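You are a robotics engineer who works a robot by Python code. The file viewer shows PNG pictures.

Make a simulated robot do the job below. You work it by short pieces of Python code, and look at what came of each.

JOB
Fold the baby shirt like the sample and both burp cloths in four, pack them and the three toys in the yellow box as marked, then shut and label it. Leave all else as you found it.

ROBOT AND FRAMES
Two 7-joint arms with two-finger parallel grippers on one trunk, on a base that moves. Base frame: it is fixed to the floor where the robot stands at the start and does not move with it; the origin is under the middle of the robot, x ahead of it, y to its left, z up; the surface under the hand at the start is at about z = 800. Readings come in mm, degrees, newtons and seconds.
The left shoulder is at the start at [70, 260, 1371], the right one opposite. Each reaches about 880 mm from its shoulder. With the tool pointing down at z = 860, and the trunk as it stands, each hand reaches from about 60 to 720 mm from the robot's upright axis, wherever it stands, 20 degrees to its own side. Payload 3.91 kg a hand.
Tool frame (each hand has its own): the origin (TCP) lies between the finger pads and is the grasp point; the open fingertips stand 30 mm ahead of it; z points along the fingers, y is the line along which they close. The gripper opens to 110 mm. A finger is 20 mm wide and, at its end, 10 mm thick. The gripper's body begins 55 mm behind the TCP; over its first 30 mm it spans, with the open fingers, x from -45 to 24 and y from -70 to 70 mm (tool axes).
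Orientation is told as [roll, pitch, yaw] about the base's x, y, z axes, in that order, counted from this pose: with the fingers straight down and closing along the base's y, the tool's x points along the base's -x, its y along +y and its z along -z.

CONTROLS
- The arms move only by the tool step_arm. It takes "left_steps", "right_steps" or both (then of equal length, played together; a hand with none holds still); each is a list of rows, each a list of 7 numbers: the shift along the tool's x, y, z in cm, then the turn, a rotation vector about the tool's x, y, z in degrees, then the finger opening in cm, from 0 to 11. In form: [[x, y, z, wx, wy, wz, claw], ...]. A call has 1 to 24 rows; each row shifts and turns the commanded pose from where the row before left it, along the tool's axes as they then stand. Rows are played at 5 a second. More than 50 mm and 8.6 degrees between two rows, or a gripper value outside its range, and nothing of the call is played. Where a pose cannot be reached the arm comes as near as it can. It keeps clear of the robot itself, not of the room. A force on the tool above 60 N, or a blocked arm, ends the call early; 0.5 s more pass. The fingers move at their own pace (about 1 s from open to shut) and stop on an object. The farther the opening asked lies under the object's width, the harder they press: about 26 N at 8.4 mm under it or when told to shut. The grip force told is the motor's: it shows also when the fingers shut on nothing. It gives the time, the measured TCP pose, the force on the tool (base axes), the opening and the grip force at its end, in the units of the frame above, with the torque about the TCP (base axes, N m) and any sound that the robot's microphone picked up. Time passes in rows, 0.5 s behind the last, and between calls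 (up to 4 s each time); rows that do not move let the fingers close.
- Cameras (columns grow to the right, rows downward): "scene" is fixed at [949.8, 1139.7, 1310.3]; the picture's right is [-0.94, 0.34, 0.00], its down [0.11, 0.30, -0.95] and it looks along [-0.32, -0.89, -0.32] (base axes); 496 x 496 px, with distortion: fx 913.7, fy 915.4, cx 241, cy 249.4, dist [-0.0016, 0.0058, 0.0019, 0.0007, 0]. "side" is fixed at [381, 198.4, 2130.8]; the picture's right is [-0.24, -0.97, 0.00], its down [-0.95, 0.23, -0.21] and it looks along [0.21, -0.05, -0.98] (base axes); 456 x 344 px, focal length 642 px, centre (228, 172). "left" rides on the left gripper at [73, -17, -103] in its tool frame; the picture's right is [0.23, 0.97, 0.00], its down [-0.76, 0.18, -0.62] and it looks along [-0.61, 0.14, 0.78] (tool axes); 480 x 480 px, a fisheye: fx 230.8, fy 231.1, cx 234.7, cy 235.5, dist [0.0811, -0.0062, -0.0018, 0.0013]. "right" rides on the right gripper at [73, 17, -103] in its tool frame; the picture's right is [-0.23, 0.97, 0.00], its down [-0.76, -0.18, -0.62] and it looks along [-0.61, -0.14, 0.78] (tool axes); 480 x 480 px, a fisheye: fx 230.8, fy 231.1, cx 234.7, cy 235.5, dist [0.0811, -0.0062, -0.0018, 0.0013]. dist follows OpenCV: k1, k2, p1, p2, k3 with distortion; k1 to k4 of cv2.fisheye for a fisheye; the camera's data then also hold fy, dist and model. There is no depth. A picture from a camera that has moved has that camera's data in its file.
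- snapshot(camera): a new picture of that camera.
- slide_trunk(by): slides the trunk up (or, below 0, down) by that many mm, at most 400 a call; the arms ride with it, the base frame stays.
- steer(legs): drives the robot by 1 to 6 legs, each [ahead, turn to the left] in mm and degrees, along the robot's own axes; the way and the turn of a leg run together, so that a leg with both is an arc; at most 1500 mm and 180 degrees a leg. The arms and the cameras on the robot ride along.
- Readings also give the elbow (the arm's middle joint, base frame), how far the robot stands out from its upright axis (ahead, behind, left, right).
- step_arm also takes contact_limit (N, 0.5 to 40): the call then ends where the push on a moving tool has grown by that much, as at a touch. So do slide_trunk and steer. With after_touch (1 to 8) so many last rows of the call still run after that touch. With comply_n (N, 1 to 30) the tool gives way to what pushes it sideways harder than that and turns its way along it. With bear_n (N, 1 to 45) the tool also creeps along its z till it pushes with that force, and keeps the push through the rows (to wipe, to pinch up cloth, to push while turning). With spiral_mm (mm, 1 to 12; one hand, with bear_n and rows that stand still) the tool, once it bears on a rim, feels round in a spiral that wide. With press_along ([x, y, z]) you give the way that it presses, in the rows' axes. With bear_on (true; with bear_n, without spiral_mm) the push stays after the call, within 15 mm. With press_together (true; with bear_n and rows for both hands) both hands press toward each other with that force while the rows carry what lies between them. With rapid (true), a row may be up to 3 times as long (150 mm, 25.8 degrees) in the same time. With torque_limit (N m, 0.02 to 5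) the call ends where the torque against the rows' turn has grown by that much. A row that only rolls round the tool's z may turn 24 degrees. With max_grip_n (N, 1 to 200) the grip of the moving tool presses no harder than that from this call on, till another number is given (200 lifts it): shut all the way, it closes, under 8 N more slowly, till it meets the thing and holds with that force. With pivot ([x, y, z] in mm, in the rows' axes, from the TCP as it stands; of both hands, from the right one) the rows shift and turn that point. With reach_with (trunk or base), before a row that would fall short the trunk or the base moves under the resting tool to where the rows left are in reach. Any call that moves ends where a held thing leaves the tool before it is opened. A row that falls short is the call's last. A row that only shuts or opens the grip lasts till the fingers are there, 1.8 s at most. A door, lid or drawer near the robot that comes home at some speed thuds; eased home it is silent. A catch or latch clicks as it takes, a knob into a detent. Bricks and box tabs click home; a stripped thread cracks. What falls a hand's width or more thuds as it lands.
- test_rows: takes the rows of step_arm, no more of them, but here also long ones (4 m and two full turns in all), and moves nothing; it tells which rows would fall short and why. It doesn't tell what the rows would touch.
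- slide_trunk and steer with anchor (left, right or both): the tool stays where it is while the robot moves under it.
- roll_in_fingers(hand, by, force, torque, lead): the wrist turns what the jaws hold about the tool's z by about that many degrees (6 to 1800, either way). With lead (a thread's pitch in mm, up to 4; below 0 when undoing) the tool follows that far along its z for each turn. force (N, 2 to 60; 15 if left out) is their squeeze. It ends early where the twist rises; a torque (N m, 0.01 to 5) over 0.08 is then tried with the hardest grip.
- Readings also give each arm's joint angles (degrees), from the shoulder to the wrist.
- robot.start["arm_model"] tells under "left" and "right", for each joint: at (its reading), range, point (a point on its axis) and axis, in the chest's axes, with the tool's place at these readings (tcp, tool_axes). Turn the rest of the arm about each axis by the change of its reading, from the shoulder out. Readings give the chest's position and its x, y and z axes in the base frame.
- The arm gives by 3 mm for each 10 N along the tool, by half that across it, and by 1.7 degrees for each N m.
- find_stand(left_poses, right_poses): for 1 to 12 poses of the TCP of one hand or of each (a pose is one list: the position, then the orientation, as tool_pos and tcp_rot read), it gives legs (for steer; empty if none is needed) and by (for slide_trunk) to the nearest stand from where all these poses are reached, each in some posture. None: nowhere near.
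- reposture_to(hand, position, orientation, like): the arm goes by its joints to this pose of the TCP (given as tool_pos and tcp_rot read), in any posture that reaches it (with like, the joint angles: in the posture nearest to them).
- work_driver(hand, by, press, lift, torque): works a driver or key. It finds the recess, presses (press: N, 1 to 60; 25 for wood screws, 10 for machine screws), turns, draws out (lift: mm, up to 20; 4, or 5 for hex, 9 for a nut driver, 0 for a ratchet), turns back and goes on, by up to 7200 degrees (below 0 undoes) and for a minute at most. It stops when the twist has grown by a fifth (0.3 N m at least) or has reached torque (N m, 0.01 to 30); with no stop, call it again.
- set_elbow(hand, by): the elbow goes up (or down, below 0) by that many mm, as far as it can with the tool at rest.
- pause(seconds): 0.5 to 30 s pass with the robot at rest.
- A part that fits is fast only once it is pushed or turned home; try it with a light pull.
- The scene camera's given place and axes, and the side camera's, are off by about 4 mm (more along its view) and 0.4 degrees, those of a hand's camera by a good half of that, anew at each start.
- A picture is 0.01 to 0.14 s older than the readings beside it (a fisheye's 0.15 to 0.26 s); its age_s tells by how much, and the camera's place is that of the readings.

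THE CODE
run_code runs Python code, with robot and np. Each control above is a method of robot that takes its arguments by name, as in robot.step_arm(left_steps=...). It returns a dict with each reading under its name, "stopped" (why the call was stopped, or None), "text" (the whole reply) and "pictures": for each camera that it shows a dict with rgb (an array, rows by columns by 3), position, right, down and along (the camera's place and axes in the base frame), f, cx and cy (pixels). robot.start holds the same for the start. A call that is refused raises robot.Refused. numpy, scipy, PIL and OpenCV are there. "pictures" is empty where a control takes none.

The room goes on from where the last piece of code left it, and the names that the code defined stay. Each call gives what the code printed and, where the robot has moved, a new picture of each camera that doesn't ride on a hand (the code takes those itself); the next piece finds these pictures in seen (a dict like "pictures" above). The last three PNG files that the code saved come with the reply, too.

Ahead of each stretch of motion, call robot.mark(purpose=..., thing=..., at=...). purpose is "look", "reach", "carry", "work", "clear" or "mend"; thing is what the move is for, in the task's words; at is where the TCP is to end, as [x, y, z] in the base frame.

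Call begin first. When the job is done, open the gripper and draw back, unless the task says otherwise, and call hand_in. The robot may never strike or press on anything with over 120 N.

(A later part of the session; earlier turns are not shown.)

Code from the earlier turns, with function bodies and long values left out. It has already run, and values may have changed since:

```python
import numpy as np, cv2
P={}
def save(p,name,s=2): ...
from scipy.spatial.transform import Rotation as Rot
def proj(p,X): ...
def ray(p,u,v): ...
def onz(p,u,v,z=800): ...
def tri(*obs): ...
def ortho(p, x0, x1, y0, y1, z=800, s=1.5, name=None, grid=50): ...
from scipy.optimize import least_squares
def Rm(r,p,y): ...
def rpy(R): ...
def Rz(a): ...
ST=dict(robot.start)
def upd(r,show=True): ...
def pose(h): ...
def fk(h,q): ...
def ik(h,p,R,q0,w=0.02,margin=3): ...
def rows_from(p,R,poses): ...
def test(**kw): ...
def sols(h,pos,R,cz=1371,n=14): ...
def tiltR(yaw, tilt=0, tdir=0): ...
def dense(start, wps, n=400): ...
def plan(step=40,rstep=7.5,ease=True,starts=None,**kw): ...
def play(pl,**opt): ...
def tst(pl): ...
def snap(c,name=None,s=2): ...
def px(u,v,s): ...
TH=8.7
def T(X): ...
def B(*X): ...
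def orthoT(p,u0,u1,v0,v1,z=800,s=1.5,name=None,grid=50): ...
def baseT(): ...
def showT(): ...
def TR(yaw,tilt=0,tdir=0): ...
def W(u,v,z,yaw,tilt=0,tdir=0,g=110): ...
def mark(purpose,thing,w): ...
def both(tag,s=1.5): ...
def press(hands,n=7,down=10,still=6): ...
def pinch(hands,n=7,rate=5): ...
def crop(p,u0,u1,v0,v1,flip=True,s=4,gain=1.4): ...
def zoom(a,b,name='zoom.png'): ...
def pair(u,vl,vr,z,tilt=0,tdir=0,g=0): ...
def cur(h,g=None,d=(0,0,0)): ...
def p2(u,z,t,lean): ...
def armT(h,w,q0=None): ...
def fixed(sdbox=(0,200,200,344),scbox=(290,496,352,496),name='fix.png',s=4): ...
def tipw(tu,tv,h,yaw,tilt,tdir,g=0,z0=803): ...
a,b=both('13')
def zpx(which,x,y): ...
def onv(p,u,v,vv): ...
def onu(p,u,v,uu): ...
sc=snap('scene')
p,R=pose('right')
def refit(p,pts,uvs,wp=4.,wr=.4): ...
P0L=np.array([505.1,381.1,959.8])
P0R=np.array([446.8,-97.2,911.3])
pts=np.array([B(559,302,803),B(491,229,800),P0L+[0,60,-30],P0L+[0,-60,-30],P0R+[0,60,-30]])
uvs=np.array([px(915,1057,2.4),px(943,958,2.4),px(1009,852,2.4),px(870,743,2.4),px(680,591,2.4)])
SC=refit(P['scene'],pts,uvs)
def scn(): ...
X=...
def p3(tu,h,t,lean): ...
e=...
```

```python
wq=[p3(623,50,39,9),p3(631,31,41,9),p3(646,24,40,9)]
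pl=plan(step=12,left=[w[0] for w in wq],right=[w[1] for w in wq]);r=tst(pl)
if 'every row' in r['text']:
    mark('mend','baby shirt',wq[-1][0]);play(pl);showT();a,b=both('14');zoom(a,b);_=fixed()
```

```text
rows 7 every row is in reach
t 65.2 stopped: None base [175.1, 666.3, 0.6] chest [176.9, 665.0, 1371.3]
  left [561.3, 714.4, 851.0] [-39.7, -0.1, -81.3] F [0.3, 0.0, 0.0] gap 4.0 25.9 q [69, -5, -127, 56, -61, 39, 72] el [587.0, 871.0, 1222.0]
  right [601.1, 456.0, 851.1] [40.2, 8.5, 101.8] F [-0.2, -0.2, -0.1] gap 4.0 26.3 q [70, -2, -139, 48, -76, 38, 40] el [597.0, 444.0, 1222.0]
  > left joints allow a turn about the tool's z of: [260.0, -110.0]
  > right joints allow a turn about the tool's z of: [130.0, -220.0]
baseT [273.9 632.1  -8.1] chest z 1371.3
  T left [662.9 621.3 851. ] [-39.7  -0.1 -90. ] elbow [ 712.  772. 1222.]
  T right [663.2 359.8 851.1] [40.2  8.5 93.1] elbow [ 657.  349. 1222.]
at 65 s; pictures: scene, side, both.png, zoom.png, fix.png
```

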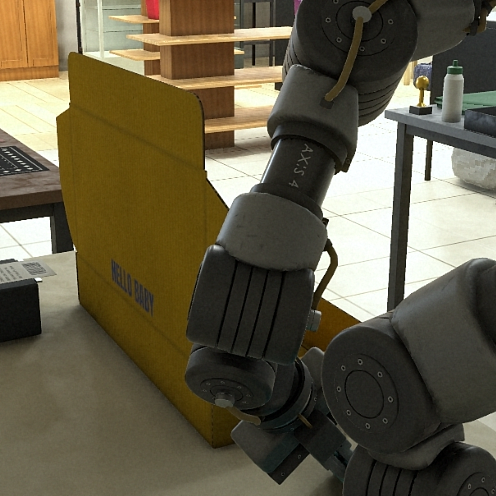

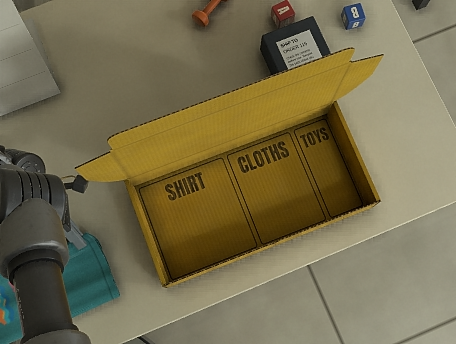

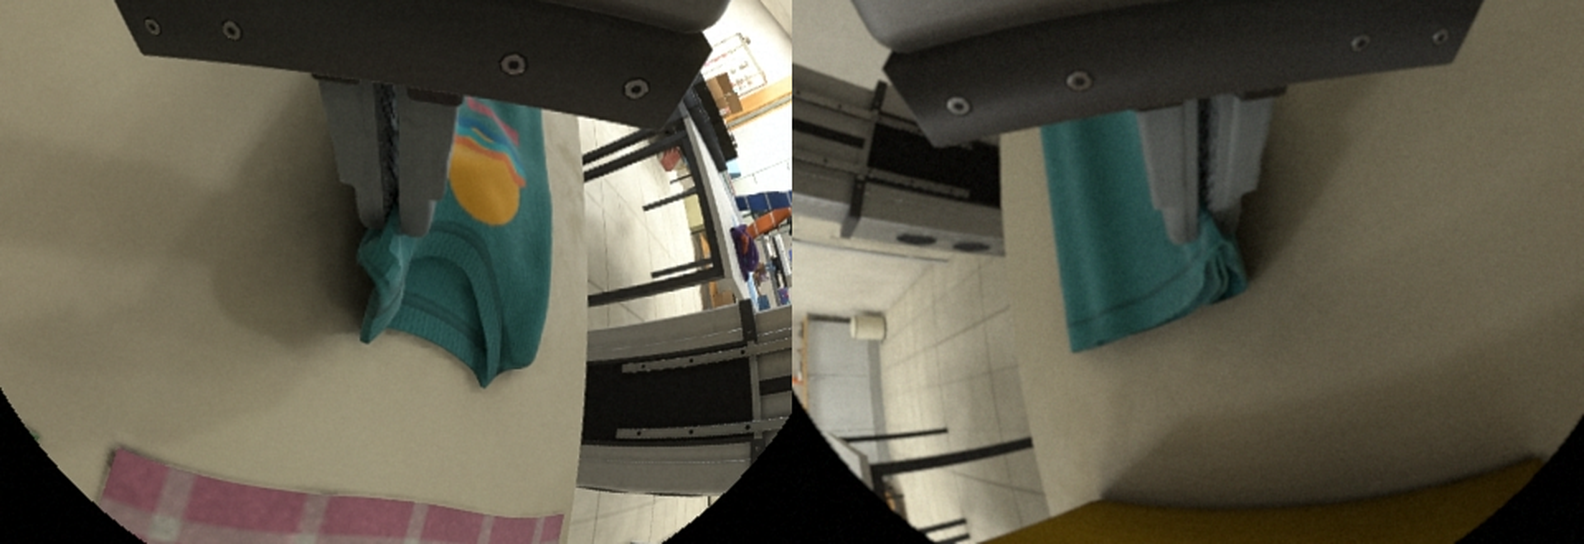

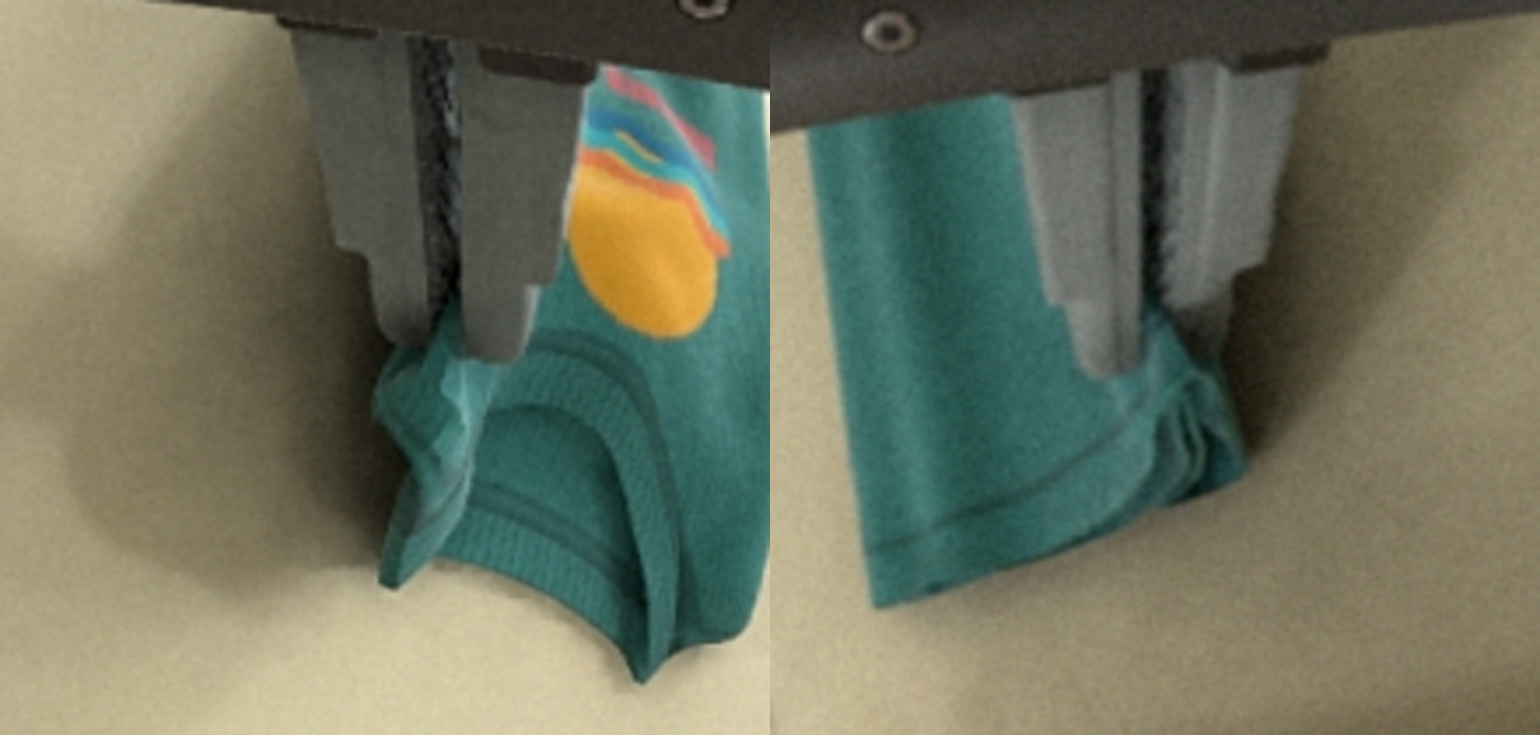

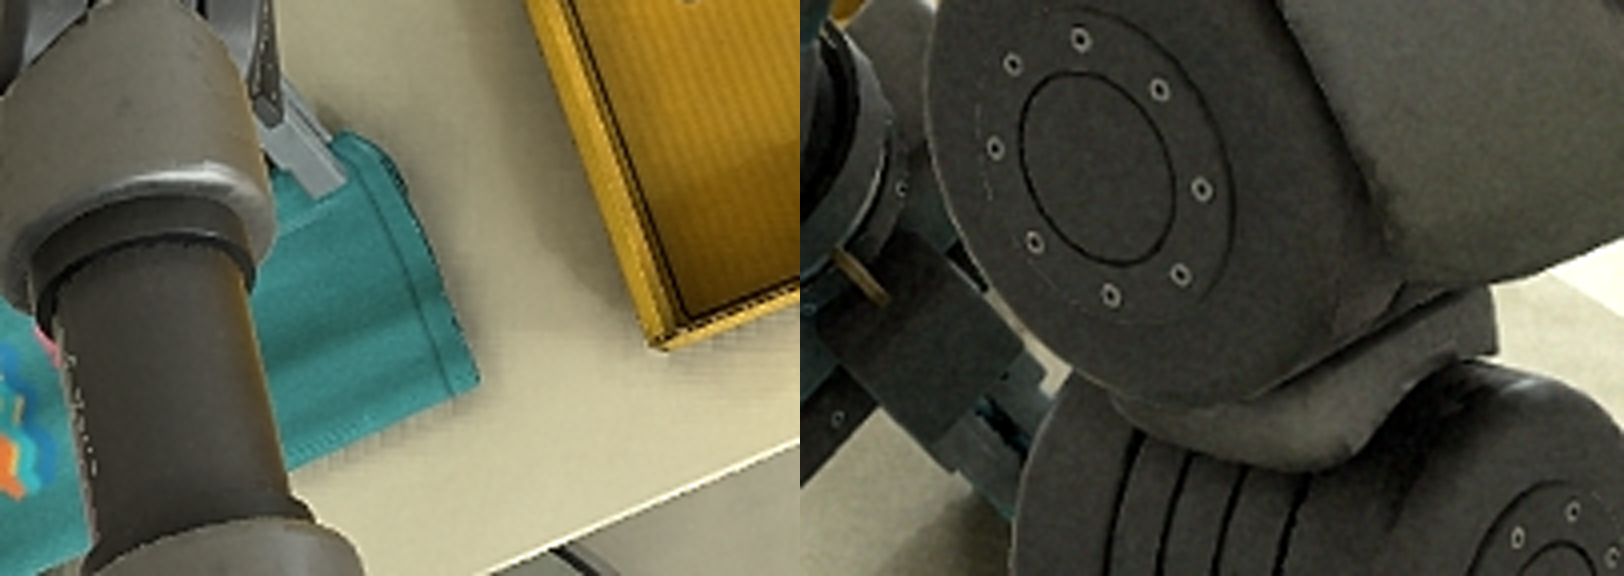

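```python
def p3(tu,h,t,lean,dv=0): return tipw(tu,621+dv,h,-90,t,180),tipw(tu,355+dv,h,90,np.hypot(t,lean),180+np.degrees(np.arctan2(lean,t)))
wq=[p3(657,15,38,12,4)]
pl=plan(step=7,left=[w[0] for w in wq],right=[w[1] for w in wq]);r=tst(pl)
if 'every row' in r['text']:
    mark('work','baby shirt',wq[-1][0]);play(pl);showT();a,b=both('15');zoom(a,b);_=fixed((0,200,110,344),(130,336,262,496),s=3.6)
    print(T(b['position']))
```

```text
rows 4 every row is in reach
t 66.7 stopped: None base [175.1, 666.3, 0.6] chest [176.9, 665.7, 1371.3]
  left [573.1, 720.3, 841.5] [-38.3, -0.1, -81.3] F [0.1, 0.1, 0.3] gap 4.0 25.9 q [69, -6, -129, 52, -60, 40, 70] el [585.0, 865.0, 1218.0]
  right [612.3, 463.7, 841.3] [38.3, 11.1, 102.4] F [-0.4, -0.1, 0.1] gap 4.0 26.1 q [68, -6, -144, 41, -76, 40, 40] el [588.0, 470.0, 1210.0]
  > left joints allow a turn about the tool's z of: [260.0, -120.0]
  > right joints allow a turn about the tool's z of: [140.0, -210.0]
baseT [273.9 632.1  -8.1] chest z 1371.3
  T left [675.5 625.3 841.5] [-38.3  -0.1 -90. ] elbow [ 709.  767. 1218.]
  T right [675.4 365.7 841.3] [38.3 11.1 93.7] elbow [ 652.  376. 1210.]
[729.30233654 314.09919121 944.5       ]
at 67 s; pictures: scene, side, both.png, zoom.png, fix.png
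```

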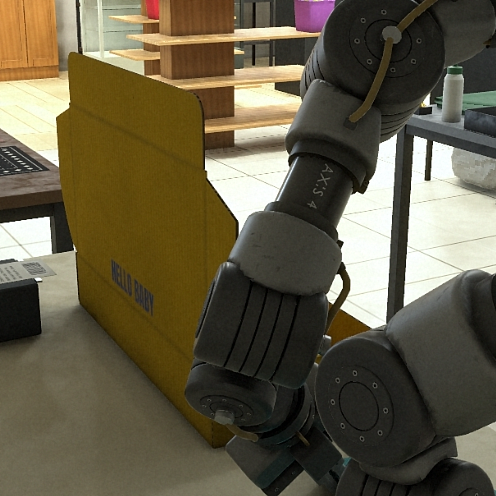

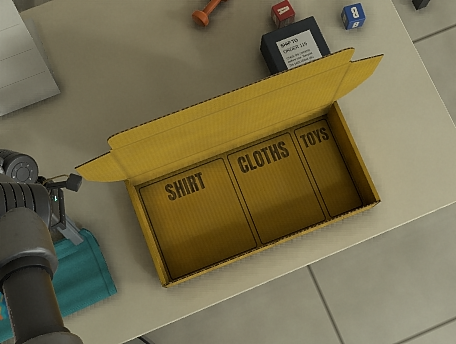

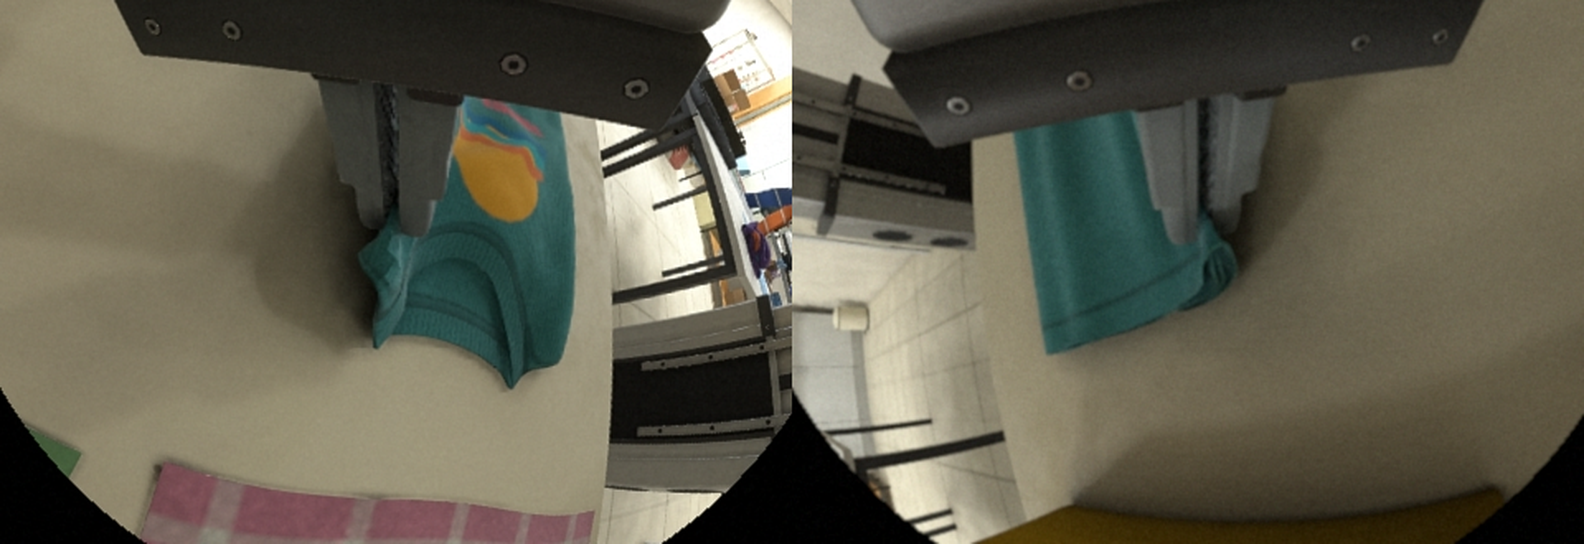

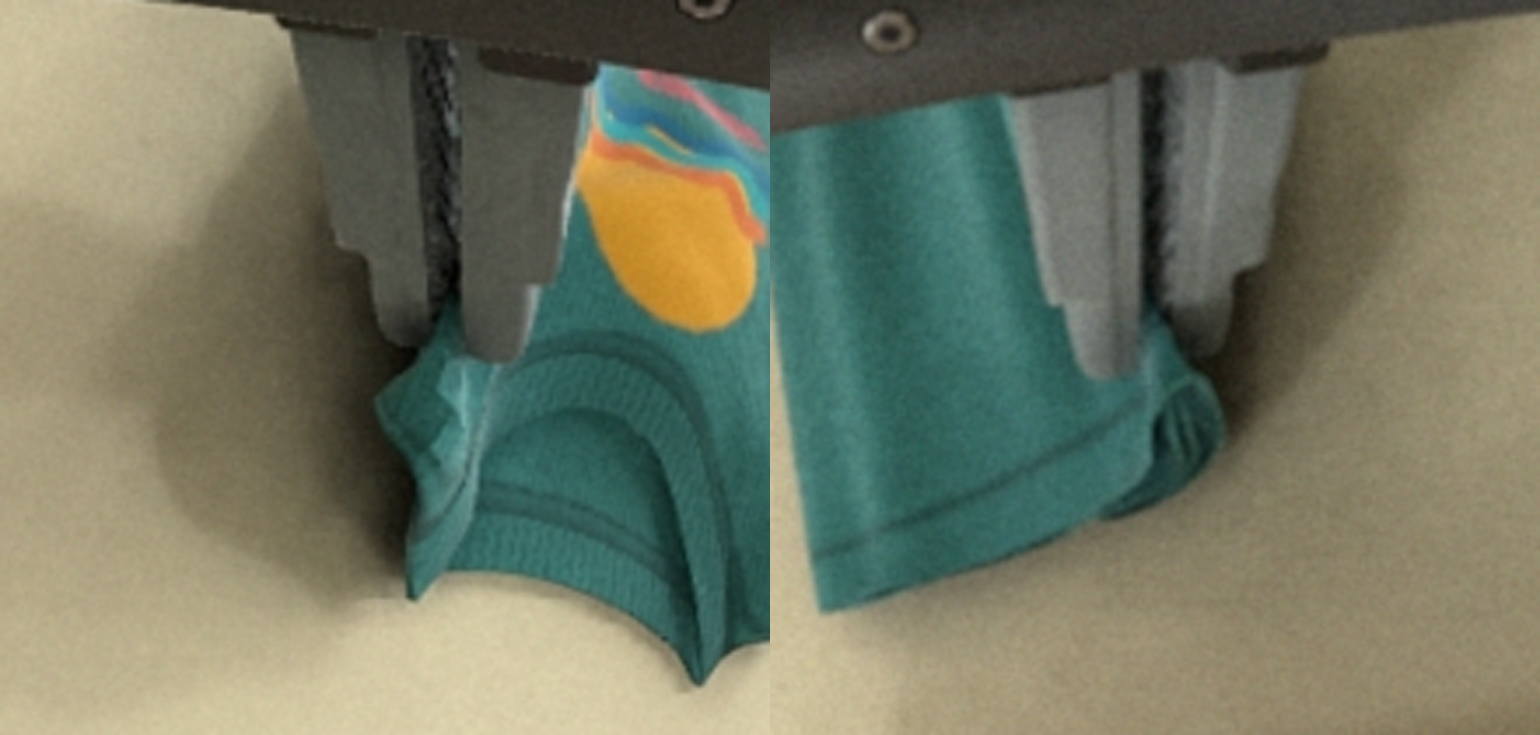

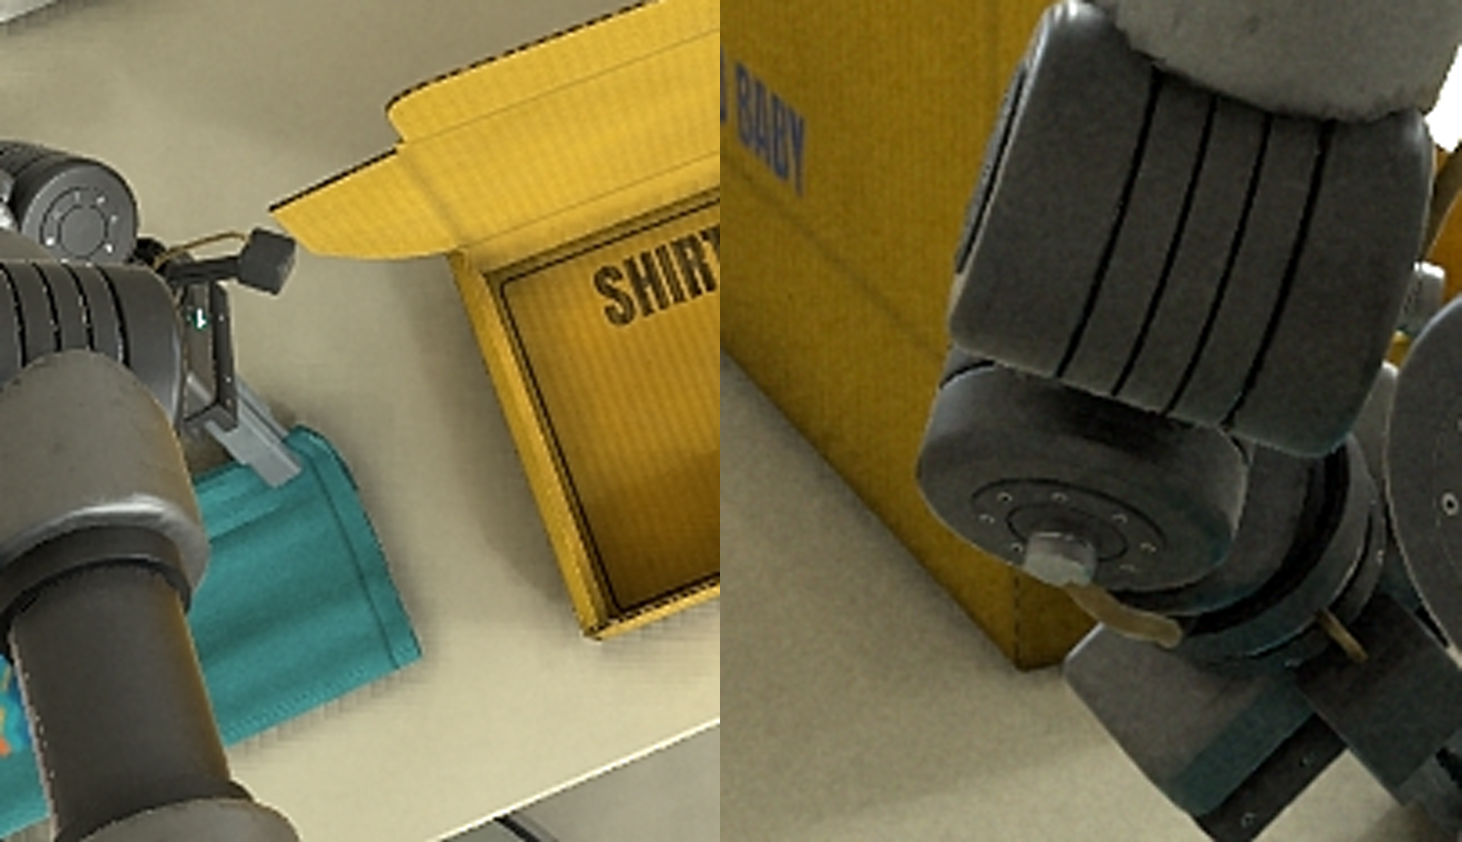

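```python
L=[cur('left',18,(0,0,3)),cur('left',30,(3,0,9)),cur('left',30,(3,0,9))]
Rr=[cur('right',18,(0,0,3)),cur('right',30,(3,2,9)),cur('right',30,(3,2,9))]
pl=plan(step=25,starts={'left':L[-1],'right':Rr[-1]},
   left=[W(682,632,880,-90,33,180,35),W(665,655,925,-90,17,180,45),W(615,665,965,-90,0,0,55)],
   right=[W(682,398,880,90,35,198,35),W(665,440,925,90,19,200,45),W(615,450,965,90,0,0,55)])
pl['left']=L+pl['left'];pl['right']=Rr+pl['right'];r=tst(pl)
if 'every row' in r['text']:
    mark('clear','baby shirt',B(615,665,965));play(pl);showT();a,b=both('16')
    _=orthoT(a,450,780,400,760,810,2.2,'o1.png',25);_=orthoT(b,450,780,250,610,810,2.2,'o2.png',25)
```

```text
rows 12 every row is in reach
t 70.0 stopped: None base [175.1, 666.3, 0.6] chest [177.0, 665.6, 1370.2]
  left [507.4, 749.5, 965.1] [-0.1, 0.1, -81.4] F [0.6, -0.1, -0.1] gap 53.9 0.0 q [84, 5, -117, 122, -69, -19, 123] el [619.0, 936.0, 1318.0]
  right [540.5, 537.0, 964.7] [0.2, -0.2, 98.7] F [0.0, -0.4, 0.2] gap 53.9 0.1 q [83, 16, -115, 122, -70, -20, 96] el [618.0, 331.0, 1314.0]
  > left joints allow a turn about the tool's z of: [300.0, -50.0]
  > right joints allow a turn about the tool's z of: [70.0, -270.0]
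baseT [273.9 632.1  -8.1] chest z 1370.2
  T left [614.9 664.1 965.1] [ -0.1   0.1 -90.1] elbow [ 753.  832. 1318.]
  T right [615.5 449.1 964.7] [ 0.2 -0.2 90. ] elbow [ 661.  234. 1314.]
at 70 s; pictures: scene, side, both.png, o1.png, o2.png
```

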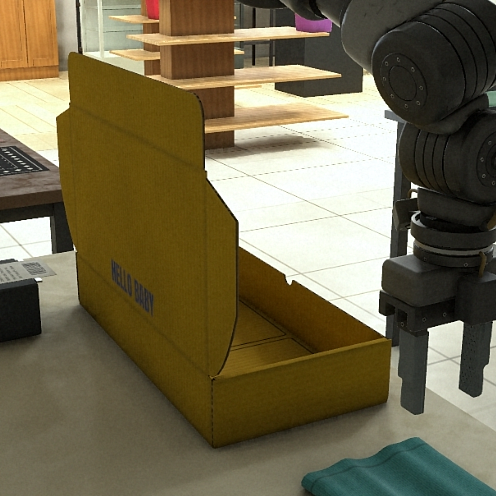

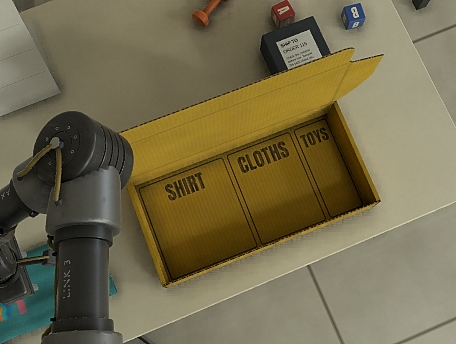

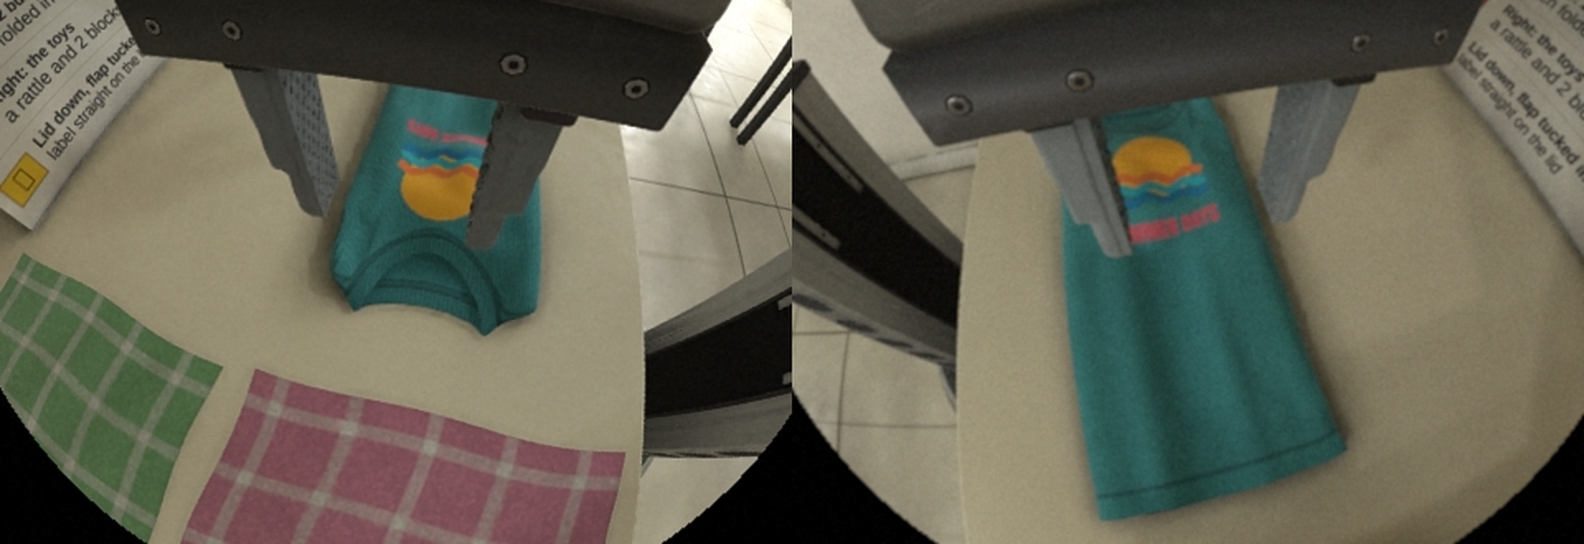

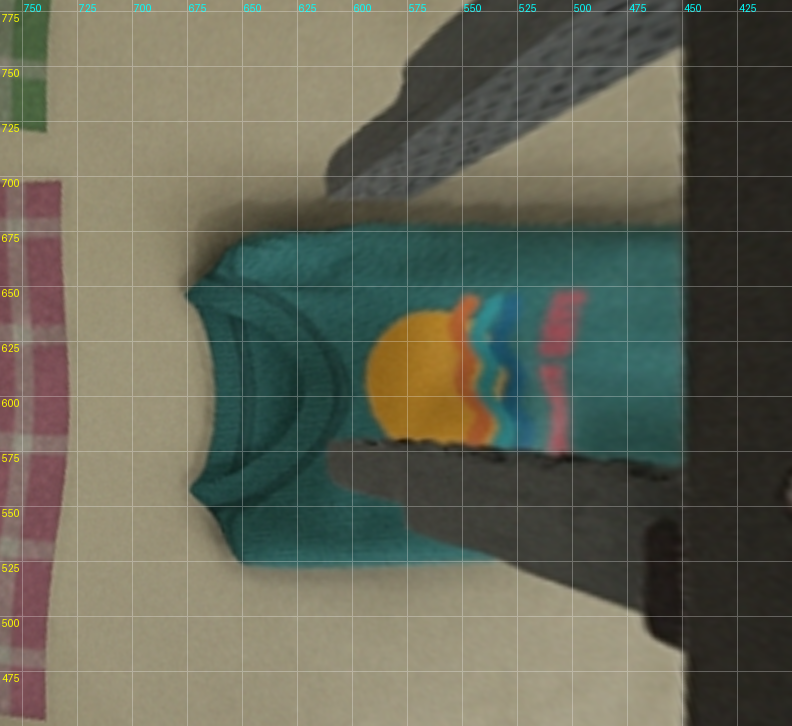

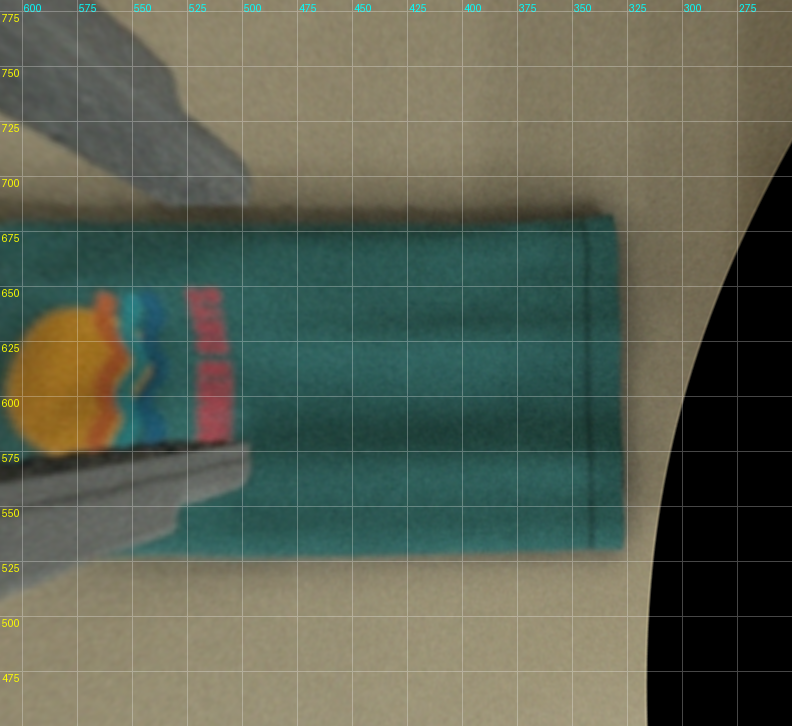

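```python
sd=snap('side');_=orthoT(sd,440,800,-300,330,803,2.2,'o1.png',25)
def at_stand(w,stand):
    # the pose that is, for the present stand, what w would be from another stand
    u,v,h=stand;x,y,hd=ST['robot x, y, heading'];o=B(u,v,0);Q=Rz(hd-(h+TH))
    return (Q@(w[0]-o)+np.array([x,y,0]),Q@w[1],w[2])
def duo(cu,cv,h,az,sep,tilt=0,lean=7,g=0,z0=803):
    # two pinches side by side on a crease; az: the way the pair faces, tilt: fingers lean that way
    out=[]
    for s in(1,-1):
        Rr=Rz(az+TH)@Rot.from_euler('y',-tilt,degrees=True).as_matrix()@Rot.from_euler('x',-s*lean,degrees=True).as_matrix()@Rm(0,0,-90*s)
        tip=B(cu,cv,z0+h)+Rz(az+TH)@np.array([0,s*sep/2,0])
        out.append((tip-30*Rr[:,2],Rr,g))
    return tuple(out)
d=duo(602,494,10,90,106);print([ (T(w[0]).round(),T(w[1][:,2]).round(2),T(w[1][:,0]).round(2)) for w in d])
for SP in[(170,150),(150,120),(190,200)]:
  for h1,h2 in[(40,-5),(48,0)]:
    seq=[(duo(590,494,130,80,130),h1),(duo(602,494,5,90,106),h1),(duo(602,630,125,90,106),h1),(duo(590,600,265,85,106,10),h1),(duo(640,120,265,0,106,25),h2),(duo(690,120,155,0,106,33),h2),(duo(548,120,15,0,106,12),h2)]
    print(SP,h1,h2,end=' ');test(left=[at_stand(d[0],(*SP,h)) for d,h in seq],right=[at_stand(d[1],(*SP,h)) for d,h in seq])
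```

```text
[(array([545., 494., 843.]), array([ 0.12,  0.  , -0.99]), array([-0.99, -0.  , -0.12])), (array([659., 494., 843.]), array([-0.12, -0.  , -0.99]), array([ 0.99, -0.  , -0.12]))]
(170, 150) 40 -5 right hand would fall short: row 3, 4 (row 3: joint 3 at its end (1 is at the shoulder); short by 179.0 mm and 0.0 degrees; another posture of the arm reaches the last pose; with reach_with the robot looks for a place from which the rows are in reach)
(170, 150) 48 0 right hand would fall short: row 3 (row 3: joint 3 at its end (1 is at the shoulder); short by 68.0 mm and 0.0 degrees; another posture of the arm reaches the last pose; with reach_with the robot looks for a place from which the rows are in reach)
(150, 120) 40 -5 right hand would fall short: row 2, 3, 4 (row 2: joint 3 at its end (1 is at the shoulder); short by 59.0 mm and 4.0 degrees; another posture of the arm reaches the last pose; with reach_with the robot looks for a place from which the rows are in reach)
(150, 120) 48 0 right hand would fall short: row 3, 4 (row 3: joint 3 at its end (1 is at the shoulder); short by 165.0 mm and 0.0 degrees; another posture of the arm reaches the last pose; with reach_with the robot looks for a place from which the rows are in reach)
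(190, 200) 40 -5 right hand would fall short: row 3 (row 3: joint 2, 3 at its end (1 is at the shoulder); short by 37.0 mm and 0.0 degrees; another posture of the arm reaches the last pose; with reach_with the robot looks for a place from which the rows are in reach)
(190, 200) 48 0 every row is in reach
at 70 s; pictures: scene, side, o1.png
```

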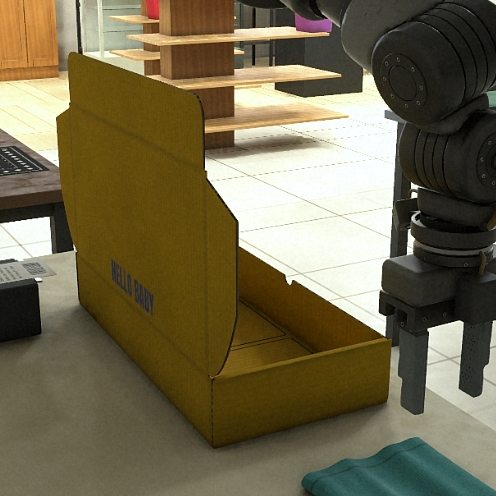

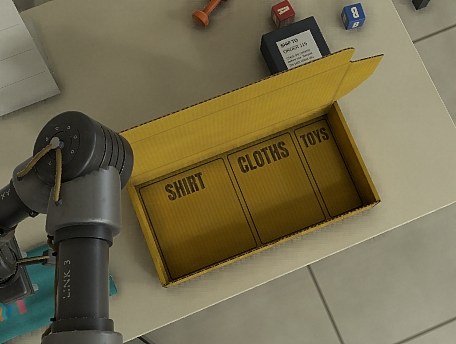

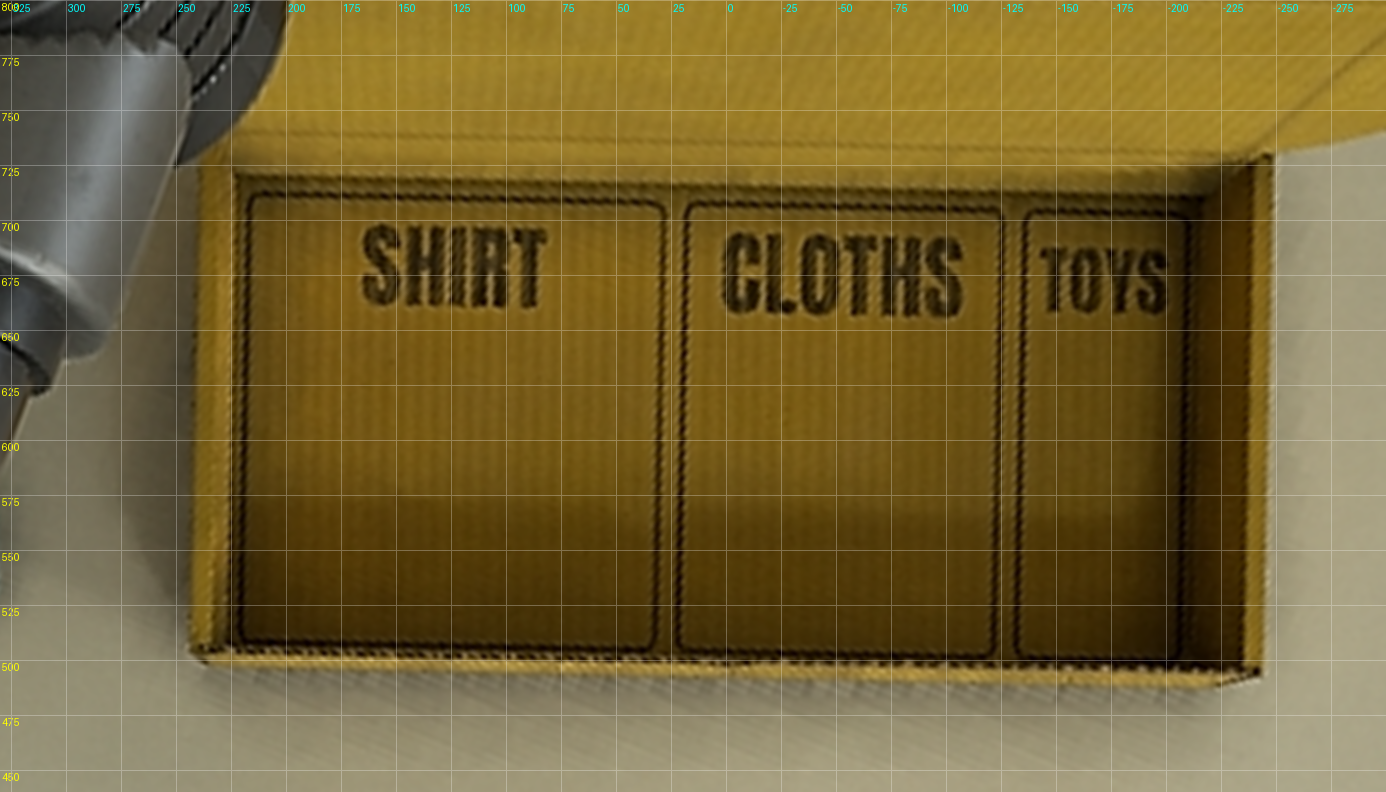

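```python
def goto(u,v,h,reverse=False):
    b=baseT();d=np.array([u,v])-b[:2];az=np.degrees(np.arctan2(d[1],d[0]));L=np.linalg.norm(d)
    if reverse: az+=180;L=-L
    wrap=lambda a:(a+180)%360-180
    legs=[[0,float(wrap(az-b[2]))],[float(L),0],[0,float(wrap(h-az))]]
    legs=[l for l in legs if abs(l[0])>1 or abs(l[1])>.5];print(np.round(legs,1).tolist());return legs
legs=goto(190,200,48,True)
w=at_stand((pose('left')[0],np.eye(3),0),tuple(baseT()))
mark('reach','baby shirt',B(354,500,965))
upd(robot.steer(legs=legs));showT();a,b=both('17')
```

```text
[[0.0, 87.1], [-440.2, 0.0], [0.0, -31.0]]
t 78.4 stopped: None base [164.9, 221.4, 56.4] chest [161.0, 221.1, 1370.2]
  left [277.6, 541.4, 965.3] [0.1, 0.1, -25.7] F [0.0, 0.0, 0.0] gap 53.9 0.1 q [84, 5, -117, 122, -69, -20, 123] el [186.0, 739.0, 1317.0]
  right [471.9, 448.6, 964.4] [0.2, -0.2, 154.4] F [0.1, -0.5, 0.2] gap 53.9 0.0 q [83, 16, -115, 122, -70, -20, 96] el [686.0, 397.0, 1313.0]
baseT [196.5 193.9  47.7] chest z 1370.2
  T left [356.3 493.2 965.3] [  0.1   0.1 -34.4] elbow [ 296.  702. 1317.]
  T right [534.3 372.1 964.4] [  0.2  -0.2 145.7] elbow [ 738.  289. 1313.]
at 78 s; pictures: scene, side, both.png
```

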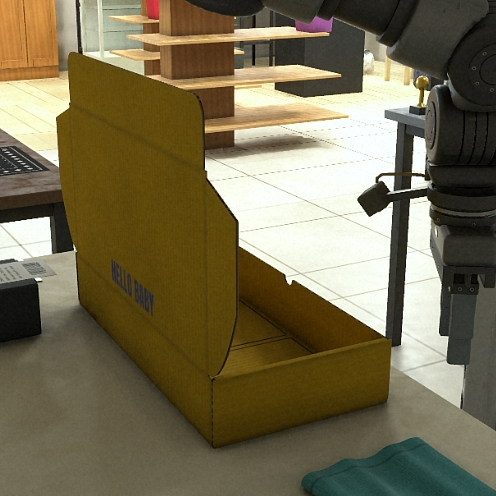

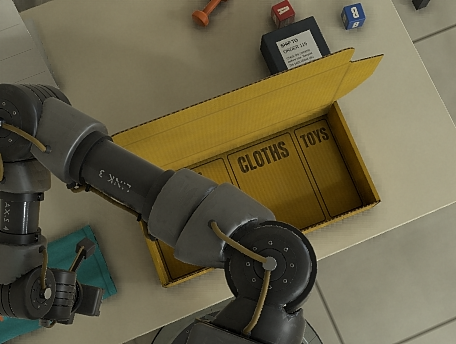

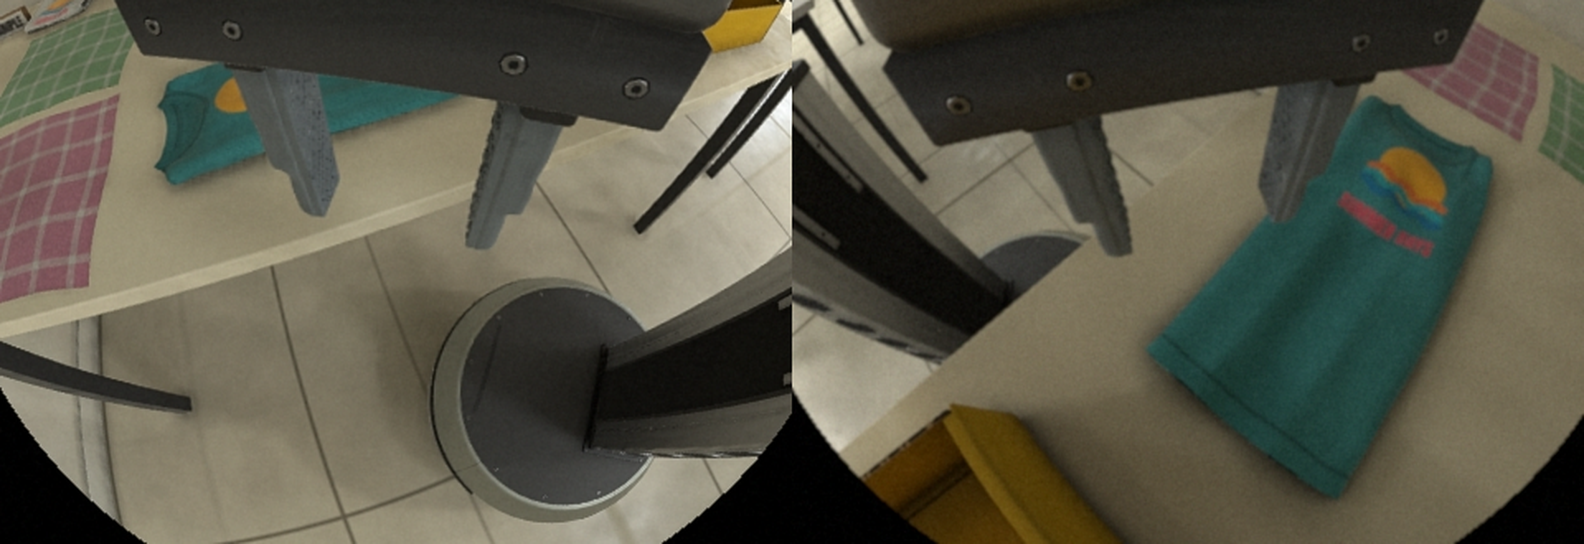

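```python
BOX=dict(o=np.array([718.,1.,800]),yaw=-1.2)   # back edge middle, in table axes
def boxT(du,dv,z): return BOX['o']*[1,1,0]+Rz(BOX['yaw'])@np.array([du,dv,z],float)
def lidpts():
    out=[]
    for z in np.arange(880,1173,8.):
        hw=np.interp(z,[880,915,960,1068,1100,1101,1160,1172],[228,262,284,286,222,220,218,204])
        for v in np.linspace(-hw,hw,60): out.append(boxT(0,v,z))
    return np.array(out)
def wallpts():
    out=[]
    for t in np.linspace(0,1,60):
        for z in(880,860,840):
            out+= [boxT(-224,-227+454*t,z),boxT(-224*t,222,z),boxT(-224*t,-222,z),boxT(0,-227+454*t,z)]
    return np.array(out)
OBS={'lid':lidpts(),'walls':wallpts()}
def segd(Pn,a,b):
    d=b-a;t=np.clip((Pn-a)@d/(d@d+1e-9),0,1);return np.linalg.norm(Pn-a-t[:,None]*d,axis=1).min()
def boxd(Q,lo,hi): return np.linalg.norm(np.maximum(np.maximum(np.array(lo)-Q,Q-np.array(hi)),0),axis=1).min()
def handclear(h,w,Pn):
    p,R,g=w;Q=(Pn-T(p))@(Rz(-TH)@R);s=-1 if h=='left' else 1;g=max(g,4)/2
    return dict(fing=min(boxd(Q,(-10,g,-55),(10,g+15,30)),boxd(Q,(-10,-g-15,-55),(10,-g,30))),
      body=min(boxd(Q,(-16,-max(62,g+18),-85),(24,max(62,g+18),-50)),boxd(Q,(-45,-20,-110),(0,20,-55)),boxd(Q,(-30,-65,-112),(30,65,-78))),
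      cam=segd(Q,np.array([76,s*18,-107.]),np.array([88,s*21,-123.]))-21,fl=segd(Q,np.array([0,0,-130.]),np.array([0,0,-190.]))-50)
def check(pl,stand=None,cz=None,q0=None,obs=None,verbose=True):
    if stand is None: stand=baseT()
    c=B(stand[0],stand[1],cz or ST['chest position'][2]);Rb=Rz(stand[2]+TH);res={}
    for h,ws in pl.items():
        q=np.array((q0 or {}).get(h,ST[h+'_joint angles']),float);worst={};emax=0
        for i,w in enumerate(ws):
            q,e=ik(h,Rb.T@(w[0]-c),Rb.T@w[1],q,margin=2);emax=max(emax,e)
            J=np.array([T(Rb@p+c) for p in fk(h,q)[2]])
            for on,Pn in (obs or OBS).items():
                d=handclear(h,w,Pn)
                d.update(upper=segd(Pn,J[1],J[3])-58,elbow=segd(Pn,J[3],J[3])-72,fore=segd(Pn,J[3],J[4])-55,wrist=segd(Pn,J[4],J[5])-65)
                k=min(d,key=d.get)
                if on not in worst or d[k]<worst[on][0]: worst[on]=(round(float(d[k])),k,i)
        res[h]=q
        if verbose: print(h,'err',round(emax),worst,'q',q.round().astype(int).tolist(),'elbow',J[3].round())
    return res
d1=duo(598,490,85,82,150,0,5,60);d2=duo(602,494,24,90,106,0,7,60)
pl=plan(step=35,left=[d1[0],d2[0]],right=[d1[1],d2[1]]);r=tst(pl);_=check(pl)
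_=orthoT(b,450,780,280,720,812,2,'o2.png',25)
```

```text
rows 9 every row is in reach
left err 0 {'lid': (215, 'body', 8), 'walls': (201, 'body', 8)} q [70, -9, -116, 70, -56, -15, 122] elbow [ 347.  616. 1233.]
right err 0 {'lid': (68, 'elbow', 8), 'walls': (124, 'fing', 0)} q [77, 11, -124, 68, -49, 7, 20] elbow [ 713.  309. 1267.]
at 78 s; pictures: scene, side, o2.png
```

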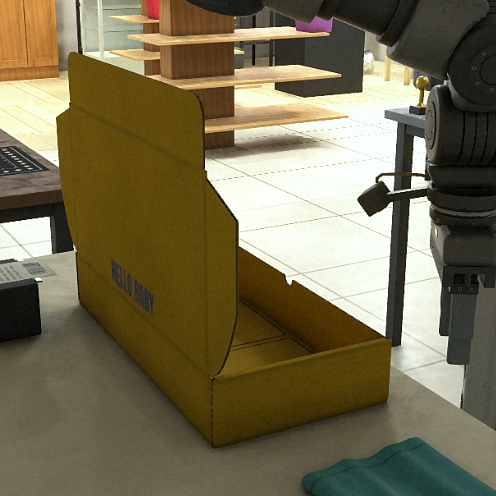

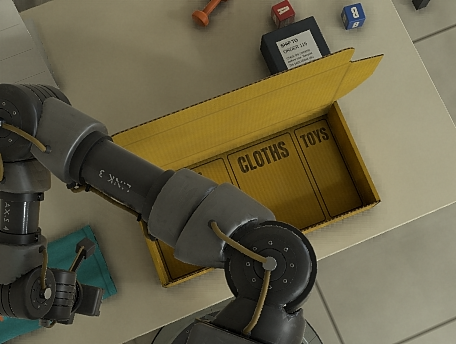

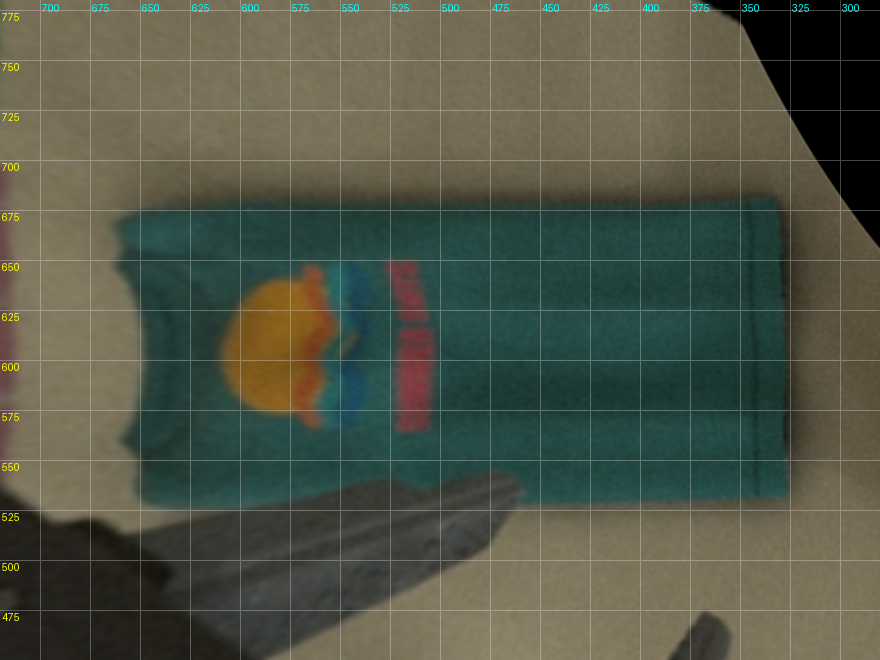

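```python
d1=duo(598,490,85,82,150,0,5,60);d2=duo(603,494,24,90,100,0,7,60)
pl=plan(step=35,left=[d1[0],d2[0]],right=[d1[1],d2[1]]);r=tst(pl)
if 'every row' in r['text']:
    mark('reach','baby shirt',d2[0]);play(pl);showT()
    mark('work','baby shirt',B(550,494,836))
    r=press(['left','right'],n=8,down=10,still=6);a,b=both('18')
```

```text
rows 9 every row is in reach
t 80.6 stopped: None base [165.0, 221.5, 56.4] chest [160.2, 221.8, 1369.7]
  left [467.5, 571.3, 856.9] [-0.2, -7.0, 8.6] F [-0.2, 0.1, -0.2] gap 59.8 0.0 q [70, -10, -116, 68, -56, -14, 121] el [250.0, 656.0, 1233.0]
  right [574.2, 588.2, 856.7] [0.2, -6.9, -171.3] F [0.2, -0.4, 0.2] gap 60.1 0.0 q [76, 11, -122, 68, -51, 6, 18] el [655.0, 411.0, 1263.0]
  > left joints allow a turn about the tool's z of: [310.0, -100.0]
  > right joints allow a turn about the tool's z of: [180.0, -200.0]
baseT [196.6 194.   47.7] chest z 1369.7
  T left [548.5 494.  856.9] [-0.2 -7.  -0.1] elbow [ 346.  611. 1233.]
  T right [656.6 494.6 856.7] [  0.2  -6.9 180. ] elbow [ 710.  307. 1263.]
t 82.3 stopped: None base [164.9, 221.5, 56.4] chest [159.7, 220.6, 1369.9]
  left [470.6, 571.7, 835.1] [0.0, -7.0, 8.5] F [-1.1, 1.2, 6.6] gap 59.8 0.0 q [68, -12, -117, 62, -54, -13, 118] el [252.0, 643.0, 1218.0]
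  right [571.4, 587.8, 835.0] [0.1, -6.8, -171.4] F [0.9, -1.5, 8.9] gap 59.8 0.1 q [73, 10, -123, 63, -50, 6, 17] el [644.0, 413.0, 1246.0]
  > left joints allow a turn about the tool's z of: [310.0, -120.0]
  > right joints allow a turn about the tool's z of: [320.0, -200.0]
at 82 s; pictures: scene, side, both.png
```

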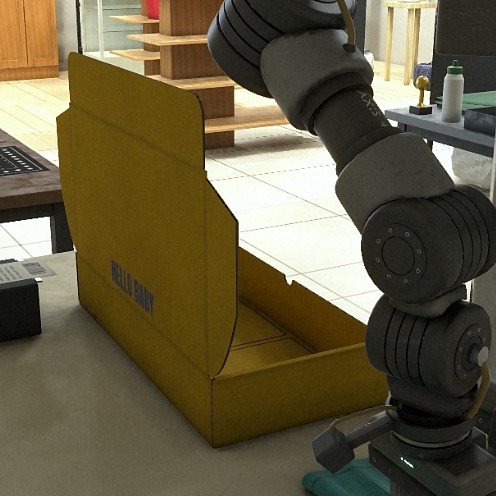

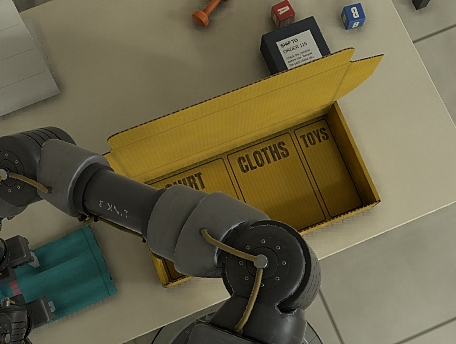

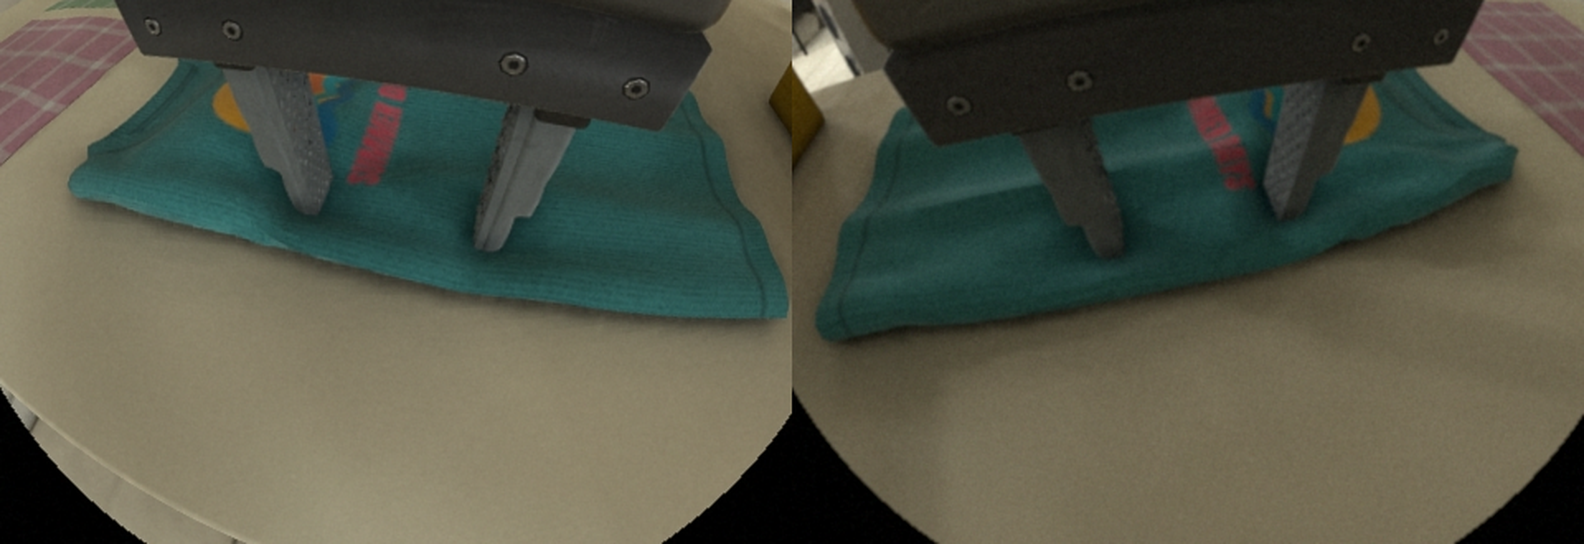

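```python
r=pinch(['left','right'],n=8,rate=6);showT();a,b=both('19');zoom(a,b)
```

```text
t 85.6 stopped: None base [164.9, 221.4, 56.4] chest [159.7, 220.2, 1369.7]
  left [471.0, 571.0, 835.3] [-0.2, -7.2, 8.9] F [0.2, -0.3, 8.7] gap 7.3 23.4 q [68, -11, -117, 63, -54, -13, 118] el [251.0, 644.0, 1217.0]
  right [570.4, 587.0, 835.3] [0.2, -6.9, -171.6] F [0.8, -0.7, 8.3] gap 7.7 23.9 q [73, 10, -122, 64, -50, 6, 17] el [644.0, 413.0, 1245.0]
  > left joints allow a turn about the tool's z of: [310.0, -120.0]
  > right joints allow a turn about the tool's z of: [320.0, -200.0]
baseT [196.5 193.9  47.7] chest z 1369.7
  T left [552.  493.2 835.3] [-0.2 -7.2  0.2] elbow [ 346.  599. 1217.]
  T right [652.6 494.  835.3] [  0.2  -6.9 179.7] elbow [ 699.  311. 1245.]
at 86 s; pictures: scene, side, both.png, zoom.png
```

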